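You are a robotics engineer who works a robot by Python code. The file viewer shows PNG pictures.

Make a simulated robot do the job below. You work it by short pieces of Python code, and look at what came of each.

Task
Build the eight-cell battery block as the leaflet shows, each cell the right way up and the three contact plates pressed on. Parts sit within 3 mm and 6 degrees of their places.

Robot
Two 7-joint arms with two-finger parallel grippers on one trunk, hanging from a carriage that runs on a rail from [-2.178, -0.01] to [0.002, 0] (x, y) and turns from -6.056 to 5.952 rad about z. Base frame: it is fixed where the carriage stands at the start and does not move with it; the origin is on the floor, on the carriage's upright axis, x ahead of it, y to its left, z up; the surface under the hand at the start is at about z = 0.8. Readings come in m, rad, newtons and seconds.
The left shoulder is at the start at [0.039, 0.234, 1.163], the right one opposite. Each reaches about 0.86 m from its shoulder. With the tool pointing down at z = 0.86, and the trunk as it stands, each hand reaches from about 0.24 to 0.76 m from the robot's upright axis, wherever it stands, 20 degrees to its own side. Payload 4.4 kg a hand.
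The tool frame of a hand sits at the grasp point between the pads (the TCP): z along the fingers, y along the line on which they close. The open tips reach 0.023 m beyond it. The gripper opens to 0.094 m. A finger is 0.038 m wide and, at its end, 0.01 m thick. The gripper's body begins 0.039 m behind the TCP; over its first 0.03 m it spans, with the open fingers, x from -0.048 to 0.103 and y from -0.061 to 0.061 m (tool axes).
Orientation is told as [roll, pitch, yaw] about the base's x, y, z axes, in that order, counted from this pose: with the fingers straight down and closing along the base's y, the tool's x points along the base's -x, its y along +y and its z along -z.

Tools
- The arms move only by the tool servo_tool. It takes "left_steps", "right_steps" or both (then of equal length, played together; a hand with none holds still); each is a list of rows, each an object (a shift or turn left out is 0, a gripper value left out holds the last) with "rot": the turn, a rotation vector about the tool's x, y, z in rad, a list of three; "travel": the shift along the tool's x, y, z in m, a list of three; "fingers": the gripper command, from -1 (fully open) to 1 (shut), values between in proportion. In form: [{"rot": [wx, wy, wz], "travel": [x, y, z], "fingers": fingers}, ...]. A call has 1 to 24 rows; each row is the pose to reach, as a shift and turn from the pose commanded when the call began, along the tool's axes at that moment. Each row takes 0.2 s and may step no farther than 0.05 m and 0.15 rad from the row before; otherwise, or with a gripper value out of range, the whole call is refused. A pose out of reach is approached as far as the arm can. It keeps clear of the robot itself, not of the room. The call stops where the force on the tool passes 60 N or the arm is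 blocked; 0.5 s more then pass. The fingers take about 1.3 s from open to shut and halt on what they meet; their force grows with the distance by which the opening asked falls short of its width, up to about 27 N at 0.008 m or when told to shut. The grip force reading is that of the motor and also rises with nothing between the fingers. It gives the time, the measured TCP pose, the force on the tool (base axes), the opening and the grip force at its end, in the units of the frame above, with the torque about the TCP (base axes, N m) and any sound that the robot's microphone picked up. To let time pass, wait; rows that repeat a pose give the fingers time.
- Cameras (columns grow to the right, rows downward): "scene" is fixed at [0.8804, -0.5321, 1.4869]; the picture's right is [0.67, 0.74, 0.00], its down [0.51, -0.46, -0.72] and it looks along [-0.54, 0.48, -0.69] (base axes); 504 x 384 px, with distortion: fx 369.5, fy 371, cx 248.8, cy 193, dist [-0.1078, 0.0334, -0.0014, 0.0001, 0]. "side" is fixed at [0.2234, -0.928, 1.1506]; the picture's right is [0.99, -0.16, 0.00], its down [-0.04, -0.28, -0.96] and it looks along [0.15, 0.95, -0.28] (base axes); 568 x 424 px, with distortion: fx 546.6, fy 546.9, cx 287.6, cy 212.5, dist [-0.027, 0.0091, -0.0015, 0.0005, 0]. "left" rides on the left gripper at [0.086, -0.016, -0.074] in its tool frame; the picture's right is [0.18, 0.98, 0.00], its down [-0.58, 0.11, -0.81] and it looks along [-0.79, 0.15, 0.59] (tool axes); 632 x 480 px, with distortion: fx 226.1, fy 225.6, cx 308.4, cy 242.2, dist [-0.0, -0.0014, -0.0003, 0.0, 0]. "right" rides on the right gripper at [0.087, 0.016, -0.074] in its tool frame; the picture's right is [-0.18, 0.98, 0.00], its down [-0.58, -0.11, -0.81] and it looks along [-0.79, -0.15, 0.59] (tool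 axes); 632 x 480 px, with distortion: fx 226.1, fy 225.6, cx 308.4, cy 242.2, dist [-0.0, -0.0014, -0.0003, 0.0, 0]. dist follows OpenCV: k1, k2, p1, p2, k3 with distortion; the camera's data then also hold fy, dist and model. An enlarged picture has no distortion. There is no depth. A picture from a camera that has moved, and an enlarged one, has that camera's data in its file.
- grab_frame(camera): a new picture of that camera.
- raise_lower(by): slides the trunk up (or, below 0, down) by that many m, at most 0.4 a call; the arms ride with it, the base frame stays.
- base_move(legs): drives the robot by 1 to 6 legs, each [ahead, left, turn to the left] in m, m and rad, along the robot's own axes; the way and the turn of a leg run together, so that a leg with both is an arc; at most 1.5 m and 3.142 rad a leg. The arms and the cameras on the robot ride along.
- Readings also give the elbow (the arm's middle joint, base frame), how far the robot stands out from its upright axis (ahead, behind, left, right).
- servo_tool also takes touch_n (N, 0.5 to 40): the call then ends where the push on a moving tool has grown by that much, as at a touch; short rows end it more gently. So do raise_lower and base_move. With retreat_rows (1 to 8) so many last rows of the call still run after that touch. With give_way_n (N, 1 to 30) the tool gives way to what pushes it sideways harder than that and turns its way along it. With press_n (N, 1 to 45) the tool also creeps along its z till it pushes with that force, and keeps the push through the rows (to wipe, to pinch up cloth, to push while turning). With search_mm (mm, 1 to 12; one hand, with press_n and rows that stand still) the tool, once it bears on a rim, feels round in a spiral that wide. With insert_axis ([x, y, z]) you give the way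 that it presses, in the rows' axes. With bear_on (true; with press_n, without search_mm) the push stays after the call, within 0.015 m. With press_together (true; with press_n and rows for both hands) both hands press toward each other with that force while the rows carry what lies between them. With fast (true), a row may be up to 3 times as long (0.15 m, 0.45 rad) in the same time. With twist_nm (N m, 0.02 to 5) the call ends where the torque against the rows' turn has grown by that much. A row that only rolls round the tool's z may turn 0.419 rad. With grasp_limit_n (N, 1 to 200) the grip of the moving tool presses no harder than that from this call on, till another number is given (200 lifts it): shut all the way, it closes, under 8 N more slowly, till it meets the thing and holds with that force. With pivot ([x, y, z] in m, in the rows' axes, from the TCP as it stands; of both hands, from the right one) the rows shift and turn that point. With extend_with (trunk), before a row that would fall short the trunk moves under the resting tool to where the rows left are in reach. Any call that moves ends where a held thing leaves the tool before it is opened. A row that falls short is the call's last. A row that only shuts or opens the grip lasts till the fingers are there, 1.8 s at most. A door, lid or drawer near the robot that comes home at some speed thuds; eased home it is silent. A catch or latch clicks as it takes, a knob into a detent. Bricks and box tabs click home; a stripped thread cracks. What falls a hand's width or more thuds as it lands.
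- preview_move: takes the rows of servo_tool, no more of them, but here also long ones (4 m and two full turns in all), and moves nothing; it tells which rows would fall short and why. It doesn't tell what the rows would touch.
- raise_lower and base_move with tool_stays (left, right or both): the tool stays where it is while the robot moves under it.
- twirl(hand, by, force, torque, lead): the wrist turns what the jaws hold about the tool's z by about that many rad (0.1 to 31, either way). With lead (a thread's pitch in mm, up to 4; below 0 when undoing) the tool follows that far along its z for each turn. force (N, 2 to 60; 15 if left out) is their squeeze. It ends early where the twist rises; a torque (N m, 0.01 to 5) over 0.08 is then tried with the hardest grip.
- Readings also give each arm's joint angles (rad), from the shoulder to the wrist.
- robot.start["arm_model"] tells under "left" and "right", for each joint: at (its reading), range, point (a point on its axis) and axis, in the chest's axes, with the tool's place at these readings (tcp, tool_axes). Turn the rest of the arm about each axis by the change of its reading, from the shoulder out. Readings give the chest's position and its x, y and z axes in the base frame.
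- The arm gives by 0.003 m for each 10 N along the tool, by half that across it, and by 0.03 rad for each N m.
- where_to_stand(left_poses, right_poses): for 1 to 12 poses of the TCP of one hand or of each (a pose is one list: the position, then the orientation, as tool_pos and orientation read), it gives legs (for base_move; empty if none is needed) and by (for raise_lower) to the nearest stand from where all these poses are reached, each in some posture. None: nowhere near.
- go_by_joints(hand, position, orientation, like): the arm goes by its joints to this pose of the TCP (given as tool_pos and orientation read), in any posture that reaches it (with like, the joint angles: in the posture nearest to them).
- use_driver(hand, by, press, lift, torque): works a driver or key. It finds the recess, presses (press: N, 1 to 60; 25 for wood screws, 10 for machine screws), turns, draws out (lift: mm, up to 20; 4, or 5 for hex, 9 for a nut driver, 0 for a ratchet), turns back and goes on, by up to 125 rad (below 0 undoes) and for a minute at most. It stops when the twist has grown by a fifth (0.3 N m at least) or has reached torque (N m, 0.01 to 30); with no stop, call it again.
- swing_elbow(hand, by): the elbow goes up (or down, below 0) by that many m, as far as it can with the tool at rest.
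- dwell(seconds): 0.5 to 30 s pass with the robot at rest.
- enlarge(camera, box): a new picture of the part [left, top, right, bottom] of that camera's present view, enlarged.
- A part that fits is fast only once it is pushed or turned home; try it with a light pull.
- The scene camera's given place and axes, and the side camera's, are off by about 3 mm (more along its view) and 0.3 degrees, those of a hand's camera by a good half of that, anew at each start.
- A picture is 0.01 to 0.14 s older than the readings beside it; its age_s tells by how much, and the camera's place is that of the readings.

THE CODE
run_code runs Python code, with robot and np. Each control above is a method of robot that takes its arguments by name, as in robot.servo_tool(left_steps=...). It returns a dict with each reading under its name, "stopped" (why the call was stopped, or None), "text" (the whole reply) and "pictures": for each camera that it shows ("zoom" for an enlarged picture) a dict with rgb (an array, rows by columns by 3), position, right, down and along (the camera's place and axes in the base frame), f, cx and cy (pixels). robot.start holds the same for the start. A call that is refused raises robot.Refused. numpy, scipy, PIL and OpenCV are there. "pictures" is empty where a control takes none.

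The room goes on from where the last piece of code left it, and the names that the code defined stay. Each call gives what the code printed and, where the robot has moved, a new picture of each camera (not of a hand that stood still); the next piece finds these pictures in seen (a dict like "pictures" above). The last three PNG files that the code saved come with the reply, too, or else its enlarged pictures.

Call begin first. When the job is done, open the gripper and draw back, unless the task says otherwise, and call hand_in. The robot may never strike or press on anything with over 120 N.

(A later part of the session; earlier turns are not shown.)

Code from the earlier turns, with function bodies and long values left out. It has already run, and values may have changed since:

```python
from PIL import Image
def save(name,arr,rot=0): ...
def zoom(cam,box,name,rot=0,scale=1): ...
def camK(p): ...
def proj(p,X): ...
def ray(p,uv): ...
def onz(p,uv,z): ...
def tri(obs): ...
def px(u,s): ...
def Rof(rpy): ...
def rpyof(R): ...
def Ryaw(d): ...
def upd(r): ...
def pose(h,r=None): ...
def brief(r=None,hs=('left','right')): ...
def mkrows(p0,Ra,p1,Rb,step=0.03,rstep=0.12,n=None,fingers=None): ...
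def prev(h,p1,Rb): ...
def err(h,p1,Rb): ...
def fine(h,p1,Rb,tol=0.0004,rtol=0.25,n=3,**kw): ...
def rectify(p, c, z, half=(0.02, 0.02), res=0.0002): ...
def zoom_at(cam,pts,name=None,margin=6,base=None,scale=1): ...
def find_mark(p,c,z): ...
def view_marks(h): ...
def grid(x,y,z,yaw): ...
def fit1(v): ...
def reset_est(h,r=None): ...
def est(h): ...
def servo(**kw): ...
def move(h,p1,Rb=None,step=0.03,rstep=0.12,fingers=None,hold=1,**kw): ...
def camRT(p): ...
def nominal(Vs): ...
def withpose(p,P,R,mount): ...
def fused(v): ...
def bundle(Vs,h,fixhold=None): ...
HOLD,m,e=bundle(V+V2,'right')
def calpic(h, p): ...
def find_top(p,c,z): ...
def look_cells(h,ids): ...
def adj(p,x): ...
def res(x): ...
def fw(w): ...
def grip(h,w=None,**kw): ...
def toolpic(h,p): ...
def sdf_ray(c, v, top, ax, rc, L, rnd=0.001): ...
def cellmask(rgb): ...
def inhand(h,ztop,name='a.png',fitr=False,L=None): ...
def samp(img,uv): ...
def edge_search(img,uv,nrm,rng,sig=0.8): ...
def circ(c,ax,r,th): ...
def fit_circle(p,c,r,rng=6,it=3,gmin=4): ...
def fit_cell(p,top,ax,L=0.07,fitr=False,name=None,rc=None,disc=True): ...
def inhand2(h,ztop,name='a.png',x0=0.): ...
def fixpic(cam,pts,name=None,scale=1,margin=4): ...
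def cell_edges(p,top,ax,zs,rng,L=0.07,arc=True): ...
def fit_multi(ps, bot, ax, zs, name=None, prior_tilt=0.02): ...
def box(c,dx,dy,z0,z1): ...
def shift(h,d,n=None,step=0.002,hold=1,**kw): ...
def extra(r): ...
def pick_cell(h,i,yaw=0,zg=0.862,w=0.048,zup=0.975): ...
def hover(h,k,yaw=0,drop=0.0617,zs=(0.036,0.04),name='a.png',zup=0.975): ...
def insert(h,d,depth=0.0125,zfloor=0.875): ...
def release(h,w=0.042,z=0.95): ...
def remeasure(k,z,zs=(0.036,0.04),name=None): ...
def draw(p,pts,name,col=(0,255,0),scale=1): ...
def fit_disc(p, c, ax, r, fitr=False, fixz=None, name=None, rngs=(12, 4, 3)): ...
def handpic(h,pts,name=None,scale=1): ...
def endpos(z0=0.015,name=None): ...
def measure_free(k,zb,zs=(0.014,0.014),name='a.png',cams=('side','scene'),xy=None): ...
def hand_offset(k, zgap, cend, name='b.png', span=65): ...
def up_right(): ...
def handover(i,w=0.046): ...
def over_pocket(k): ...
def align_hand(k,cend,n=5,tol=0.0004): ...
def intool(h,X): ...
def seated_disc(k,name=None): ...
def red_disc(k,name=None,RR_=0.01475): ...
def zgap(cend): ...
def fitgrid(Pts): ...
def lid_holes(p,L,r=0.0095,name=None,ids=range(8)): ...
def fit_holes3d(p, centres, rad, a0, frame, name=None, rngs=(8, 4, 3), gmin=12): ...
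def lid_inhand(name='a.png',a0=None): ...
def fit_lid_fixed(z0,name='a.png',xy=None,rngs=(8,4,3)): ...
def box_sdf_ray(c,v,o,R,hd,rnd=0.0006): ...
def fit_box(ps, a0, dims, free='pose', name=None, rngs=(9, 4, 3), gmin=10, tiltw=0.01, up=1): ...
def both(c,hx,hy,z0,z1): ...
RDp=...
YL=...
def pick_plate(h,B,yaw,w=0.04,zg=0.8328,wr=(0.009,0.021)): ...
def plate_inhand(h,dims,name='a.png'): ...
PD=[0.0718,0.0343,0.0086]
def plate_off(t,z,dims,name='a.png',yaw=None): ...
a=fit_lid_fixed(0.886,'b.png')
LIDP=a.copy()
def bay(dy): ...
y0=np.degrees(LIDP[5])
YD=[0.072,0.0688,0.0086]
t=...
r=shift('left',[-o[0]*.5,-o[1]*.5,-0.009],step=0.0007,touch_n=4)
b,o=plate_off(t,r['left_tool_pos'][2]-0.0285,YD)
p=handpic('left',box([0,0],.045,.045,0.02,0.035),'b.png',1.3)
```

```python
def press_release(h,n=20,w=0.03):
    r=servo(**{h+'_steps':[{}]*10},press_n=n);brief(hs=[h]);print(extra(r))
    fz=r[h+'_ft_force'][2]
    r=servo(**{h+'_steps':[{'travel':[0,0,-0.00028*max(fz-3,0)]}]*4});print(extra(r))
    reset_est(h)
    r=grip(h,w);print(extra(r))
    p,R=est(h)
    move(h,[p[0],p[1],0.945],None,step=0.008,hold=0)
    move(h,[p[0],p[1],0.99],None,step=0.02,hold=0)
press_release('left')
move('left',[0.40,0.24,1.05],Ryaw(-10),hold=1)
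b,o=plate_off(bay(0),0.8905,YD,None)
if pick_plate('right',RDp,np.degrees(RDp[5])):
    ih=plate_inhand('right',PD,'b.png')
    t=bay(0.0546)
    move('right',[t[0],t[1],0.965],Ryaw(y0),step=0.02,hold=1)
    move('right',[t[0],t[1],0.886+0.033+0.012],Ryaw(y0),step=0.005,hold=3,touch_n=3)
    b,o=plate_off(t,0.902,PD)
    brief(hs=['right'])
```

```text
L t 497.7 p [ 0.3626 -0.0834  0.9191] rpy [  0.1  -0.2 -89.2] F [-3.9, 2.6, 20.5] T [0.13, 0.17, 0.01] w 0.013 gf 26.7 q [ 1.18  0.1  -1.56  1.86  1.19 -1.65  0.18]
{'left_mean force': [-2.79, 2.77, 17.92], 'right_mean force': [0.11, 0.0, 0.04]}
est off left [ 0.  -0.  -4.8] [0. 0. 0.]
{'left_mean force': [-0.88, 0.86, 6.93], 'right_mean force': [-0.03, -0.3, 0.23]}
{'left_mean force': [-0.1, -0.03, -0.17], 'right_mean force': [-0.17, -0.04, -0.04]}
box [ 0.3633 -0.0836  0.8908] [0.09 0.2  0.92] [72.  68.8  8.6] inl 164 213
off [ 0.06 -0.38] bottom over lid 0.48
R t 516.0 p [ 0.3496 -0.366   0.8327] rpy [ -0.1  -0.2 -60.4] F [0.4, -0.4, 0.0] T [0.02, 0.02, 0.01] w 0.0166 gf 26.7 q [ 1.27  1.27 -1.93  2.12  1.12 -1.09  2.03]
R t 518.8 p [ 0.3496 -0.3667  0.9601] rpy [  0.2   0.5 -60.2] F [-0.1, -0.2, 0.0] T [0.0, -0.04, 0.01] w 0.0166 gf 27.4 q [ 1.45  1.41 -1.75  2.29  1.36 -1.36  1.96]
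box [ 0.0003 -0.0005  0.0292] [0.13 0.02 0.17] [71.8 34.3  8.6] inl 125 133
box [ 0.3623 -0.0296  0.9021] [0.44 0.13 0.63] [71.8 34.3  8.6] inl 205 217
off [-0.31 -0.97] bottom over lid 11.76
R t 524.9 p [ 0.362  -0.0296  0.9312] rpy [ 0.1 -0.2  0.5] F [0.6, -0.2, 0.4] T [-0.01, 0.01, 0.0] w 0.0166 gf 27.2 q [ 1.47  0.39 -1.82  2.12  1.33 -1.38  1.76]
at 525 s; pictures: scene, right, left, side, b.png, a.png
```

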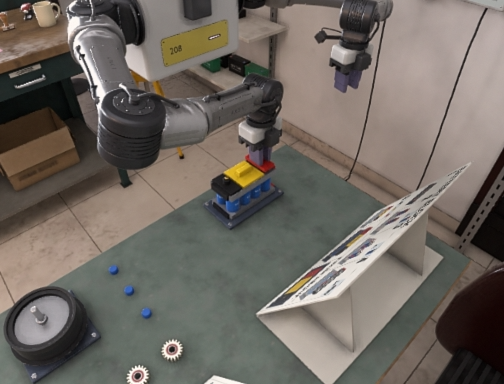

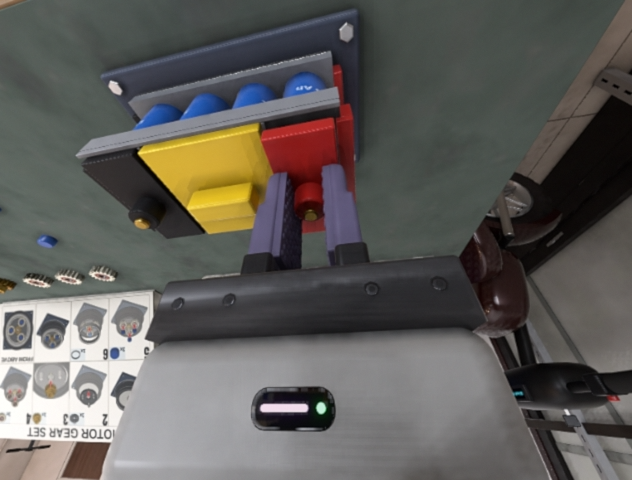

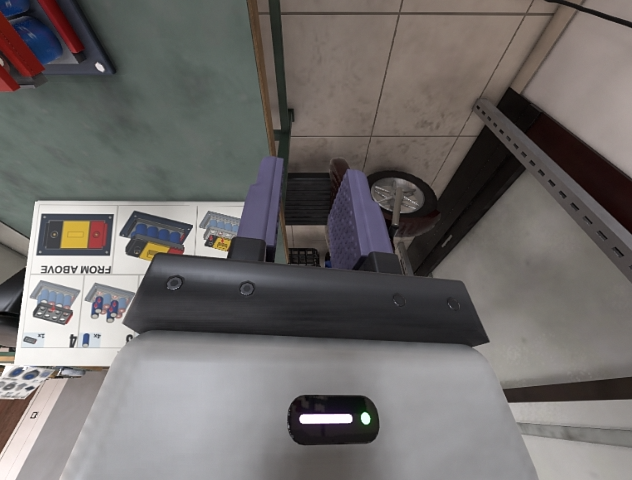

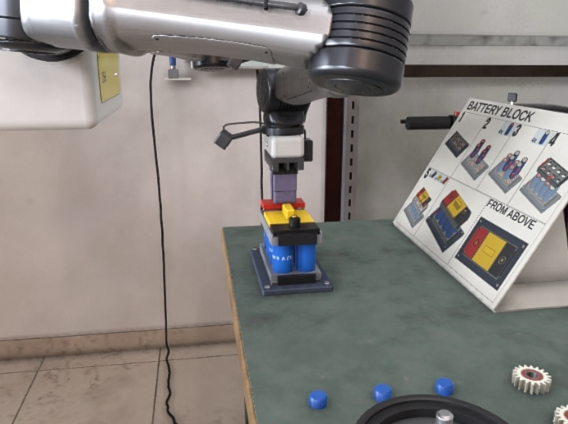

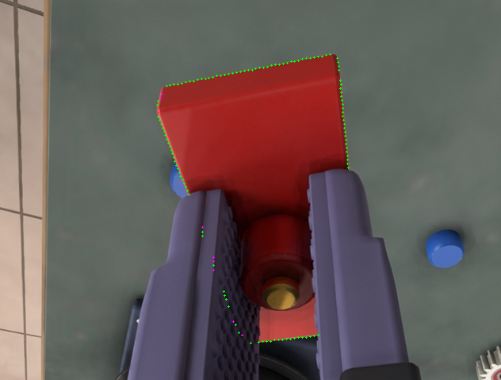

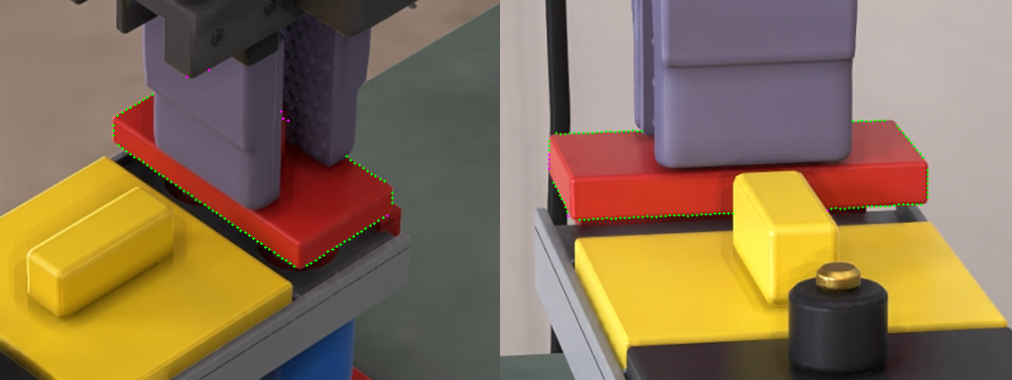

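```python
t=t+[0,-0.0002];o=b[:2]-t
shift('right',[-o[0]*.9,-o[1]*.9,-0.0055],hold=3,touch_n=4)
b,o=plate_off(t,0.8965,PD,None)
r=shift('right',[-o[0]*.5,-o[1]*.5,-0.0095],step=0.0007,touch_n=4);brief(hs=['right']);print(extra(r))
b,o=plate_off(t,r['right_tool_pos'][2]-0.029,PD)
p=handpic('right',box([0,0],.045,.03,0.02,0.035),'b.png',1.3)
```

```text
box [ 0.3621 -0.03    0.8964] [2.07 0.15 0.86] [71.8 34.3  8.6] inl 126 159
off [-0.5  -1.16] bottom over lid 6.13
R t 529.4 p [ 0.3638 -0.0285  0.9193] rpy [ 0.1 -0.2  0.5] F [-0.7, -0.4, 0.8] T [0.02, -0.02, -0.08] w 0.0166 gf 27.3 q [ 1.45  0.38 -1.83  2.1   1.31 -1.37  1.75]
STOPPED: stopped in row 13 (right hand): the force on the tool changed by as much as was asked; the commanded pose now lies on the row's line, as far along as the tool got
heard snap
{'heard': 'snap', 'stopped in row 13 (right hand)': "the force on the tool changed by as much as was asked; the commanded pose now lies on the row's line, as far along as the tool got"}
box [ 0.363  -0.0282  0.8905] [0.07 0.32 0.53] [71.8 34.3  8.6] inl 98 126
off [0.37 0.64] bottom over lid 0.15
at 529 s; pictures: scene, right, side, a.png, b.png
```

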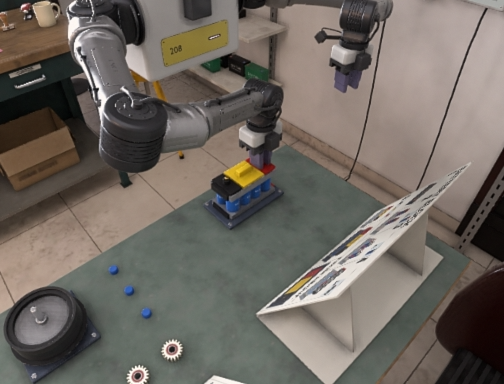

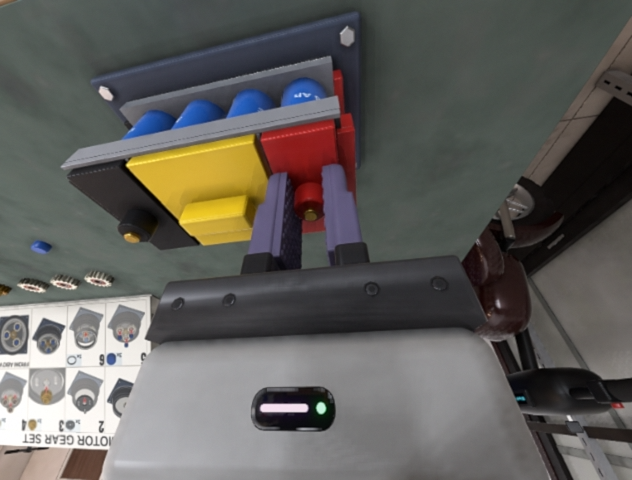

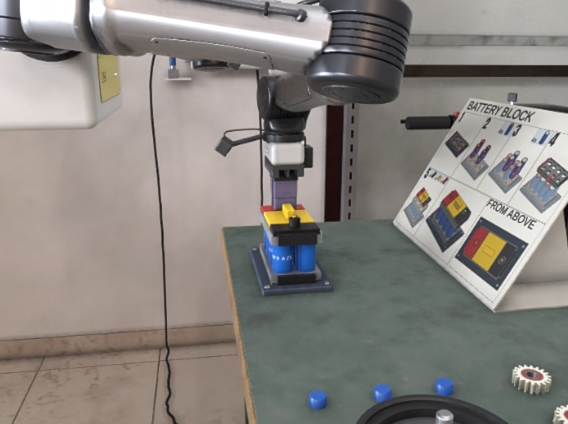

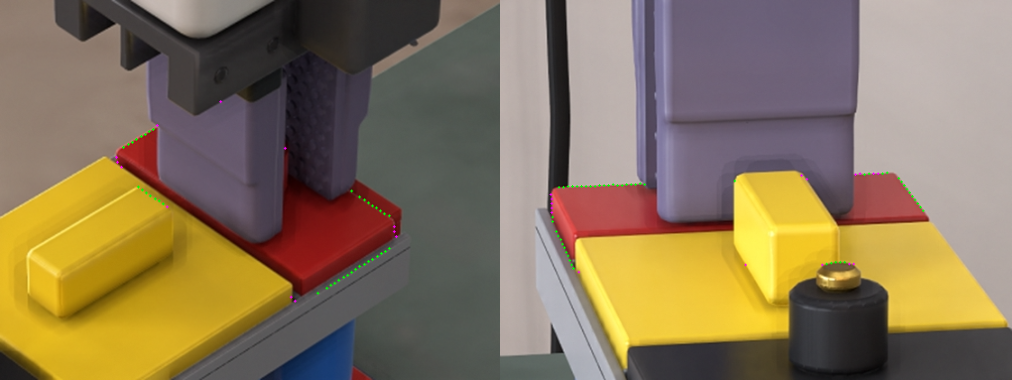

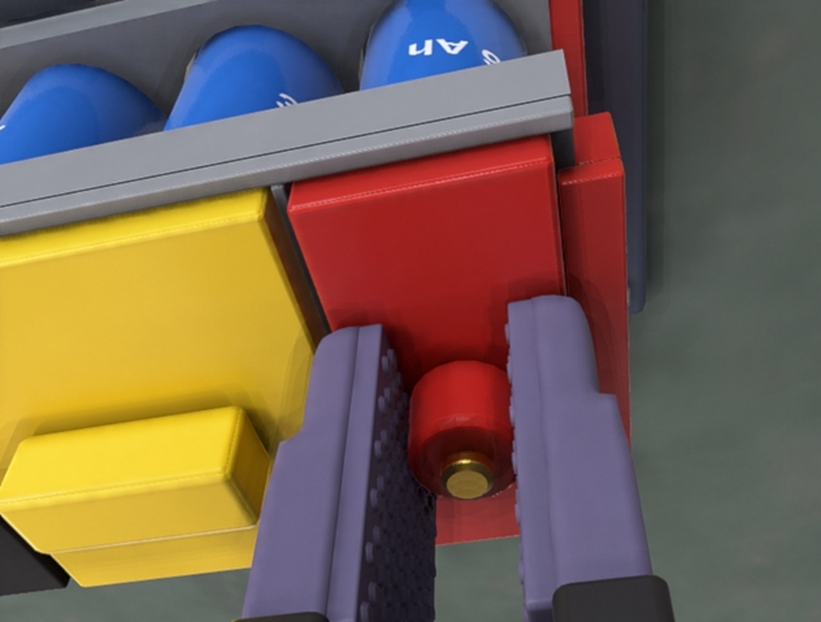

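```python
press_release('right',w=0.028)
move('right',[0.36,-0.0836,1.02],Ryaw(0),hold=3,fingers=-1)
p=calpic('right',zoom_at('right',box(HOLD,.055,.095,0.81,0.91)))
im,X,Y=rectify(p,HOLD[:2],0.8947,(0.055,0.095),0.00017);Image.fromarray(im).save('a.png')
move('right',[0.42,-0.33,1.08],Ryaw(0),hold=1)
grip('left',0.094);grip('right',0.094)
for nm,dy,D in(('black',-0.0546,PD),('yellow',0,YD),('red',0.0546,PD)):
    c,s=np.cos(HOLD[3]),np.sin(HOLD[3]);tt=np.array([HOLD[0]-s*dy,HOLD[1]+c*dy]);print(nm);plate_off(tt,0.8905,D,None)
ps=fixpic('scene',box(HOLD,.055,.095,0.80,0.915),'b.png',2)
pi_=fixpic('side',box(HOLD,.055,.095,0.80,0.915),'c.png',1.8)
brief()
```

```text
R t 531.6 p [ 0.364  -0.0283  0.9193] rpy [ 0.1 -0.2  0.6] F [-3.9, -1.8, 21.5] T [-0.07, 0.07, -0.05] w 0.0166 gf 27.3 q [ 1.44  0.38 -1.83  2.1   1.31 -1.37  1.75]
{'left_mean force': [0.08, -0.14, -0.02], 'right_mean force': [-3.24, -1.77, 18.66]}
est off right [ 0.  -0.1 -5.2] [-0.  -0.  -0.1]
{'left_mean force': [-0.5, 0.03, -0.06], 'right_mean force': [-1.83, -0.55, 7.46]}
{'left_mean force': [0.17, 0.05, 0.0], 'right_mean force': [-0.17, 0.34, -0.05]}
black
box [ 0.3641 -0.1383  0.8907] [ 0.2  -0.01  0.81] [71.8 34.3  8.6] inl 169 196
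off [ 0.99 -0.09] bottom over lid 0.42
yellow
box [ 0.3634 -0.0834  0.8908] [0.02 0.27 0.99] [72.  68.8  8.6] inl 171 214
off [0.62 0.16] bottom over lid 0.5
red
box [ 0.3629 -0.0284  0.8905] [0.57 0.14 0.68] [71.8 34.3  8.6] inl 138 166
off [0.41 0.65] bottom over lid 0.21
L t 542.6 p [0.4023 0.2381 1.0522] rpy [  0.2   0.  -10.3] F [-0.2, 0.4, -0.3] T [0.0, -0.02, -0.01] w 0.0936 gf 0.0 q [ 1.31  0.99 -1.26  2.24  1.52 -1.74  1.05]
R t 542.6 p [ 0.421  -0.3302  1.0791] rpy [ 0.  -0.1  0.2] F [-0.9, -0.6, -1.2] T [0.0, 0.03, 0.02] w 0.0938 gf 0.1 q [ 1.71  1.2  -1.64  2.13  1.64 -1.59  0.93]
at 543 s; pictures: scene, right, left, side, a.png, b.png, c.png
```

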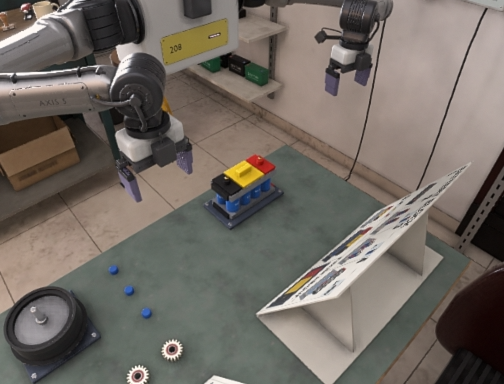

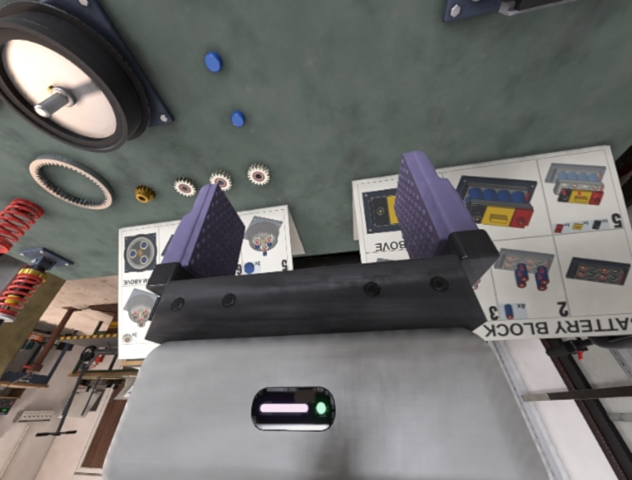

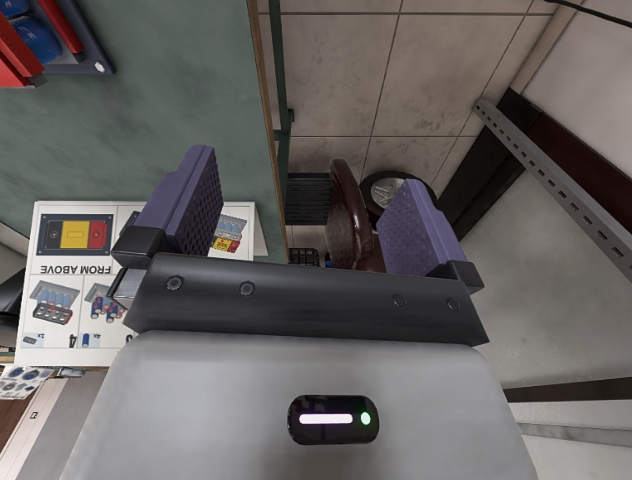

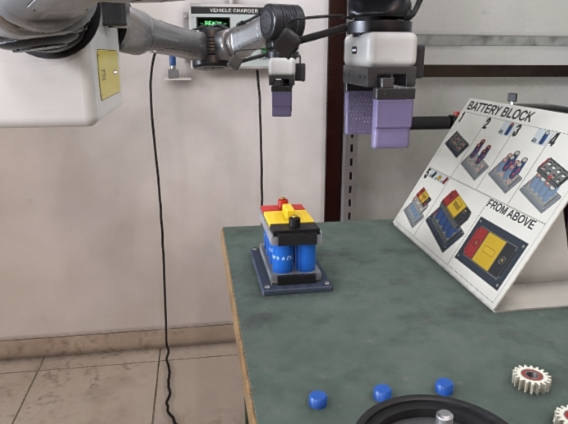

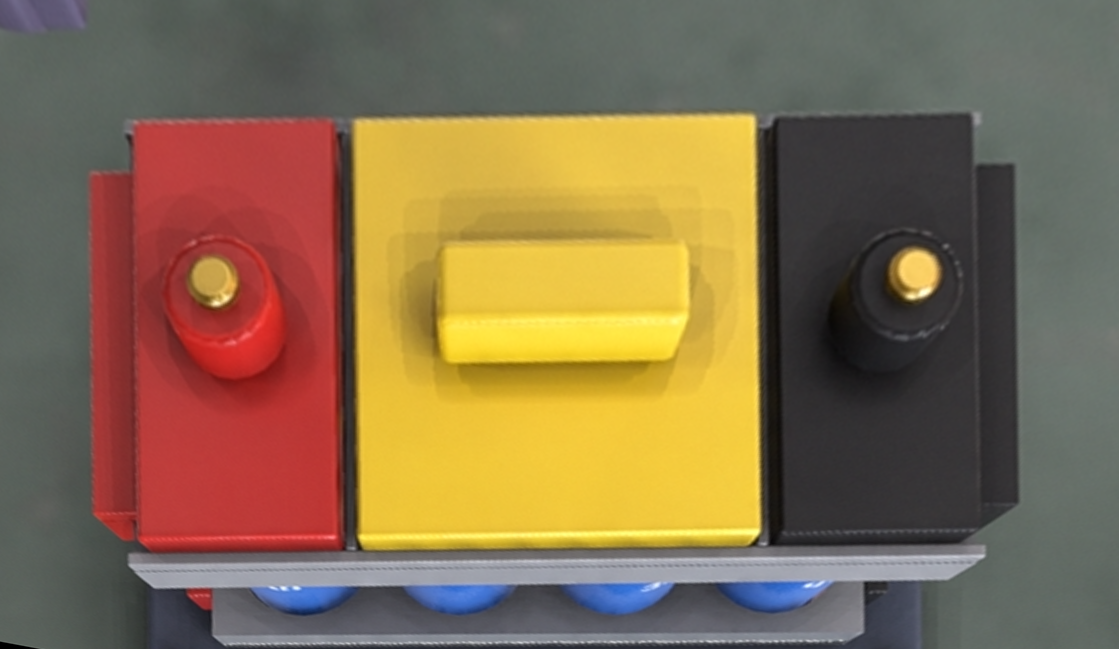

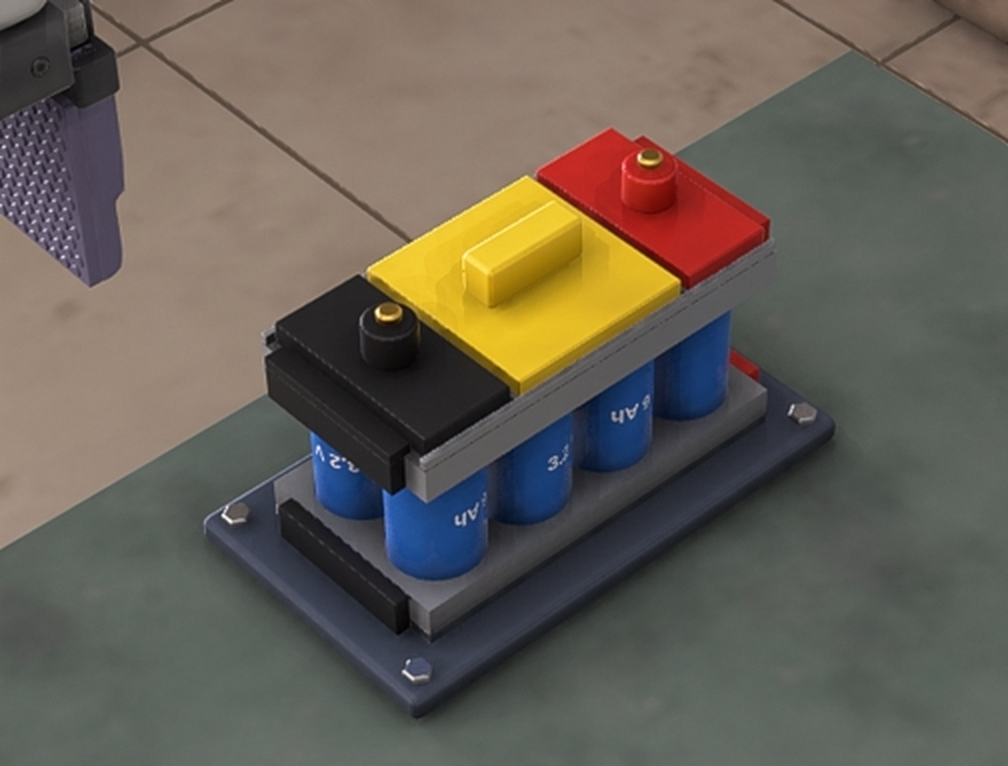

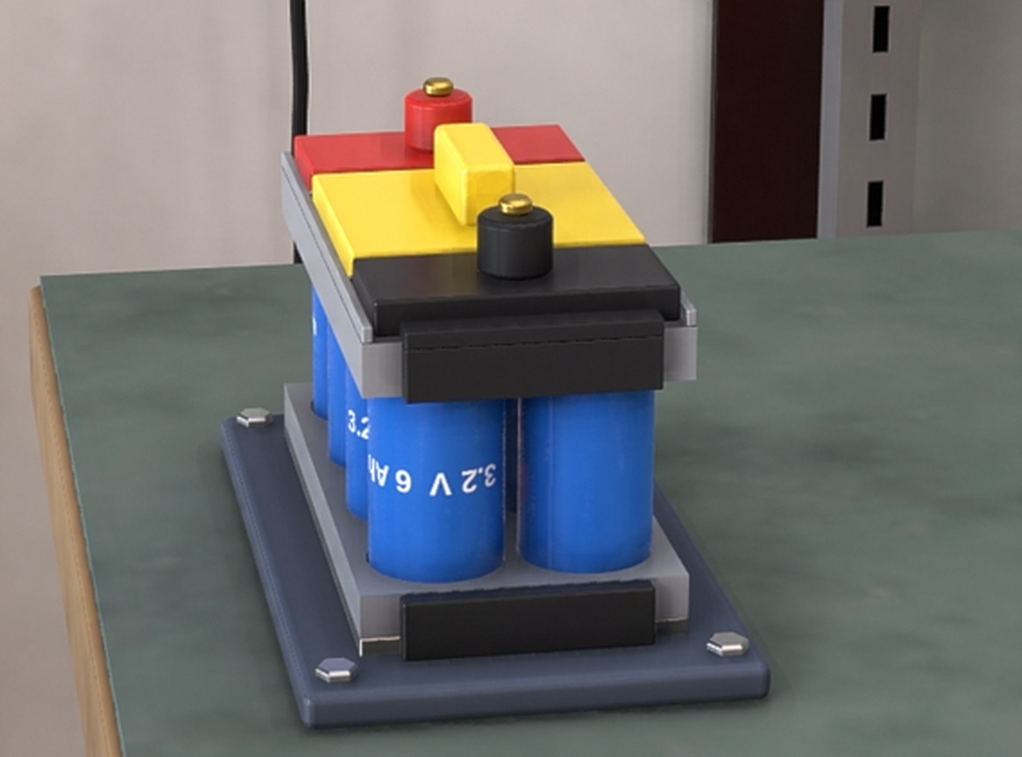

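Request:
hand_in()

```text
Handed in.
```

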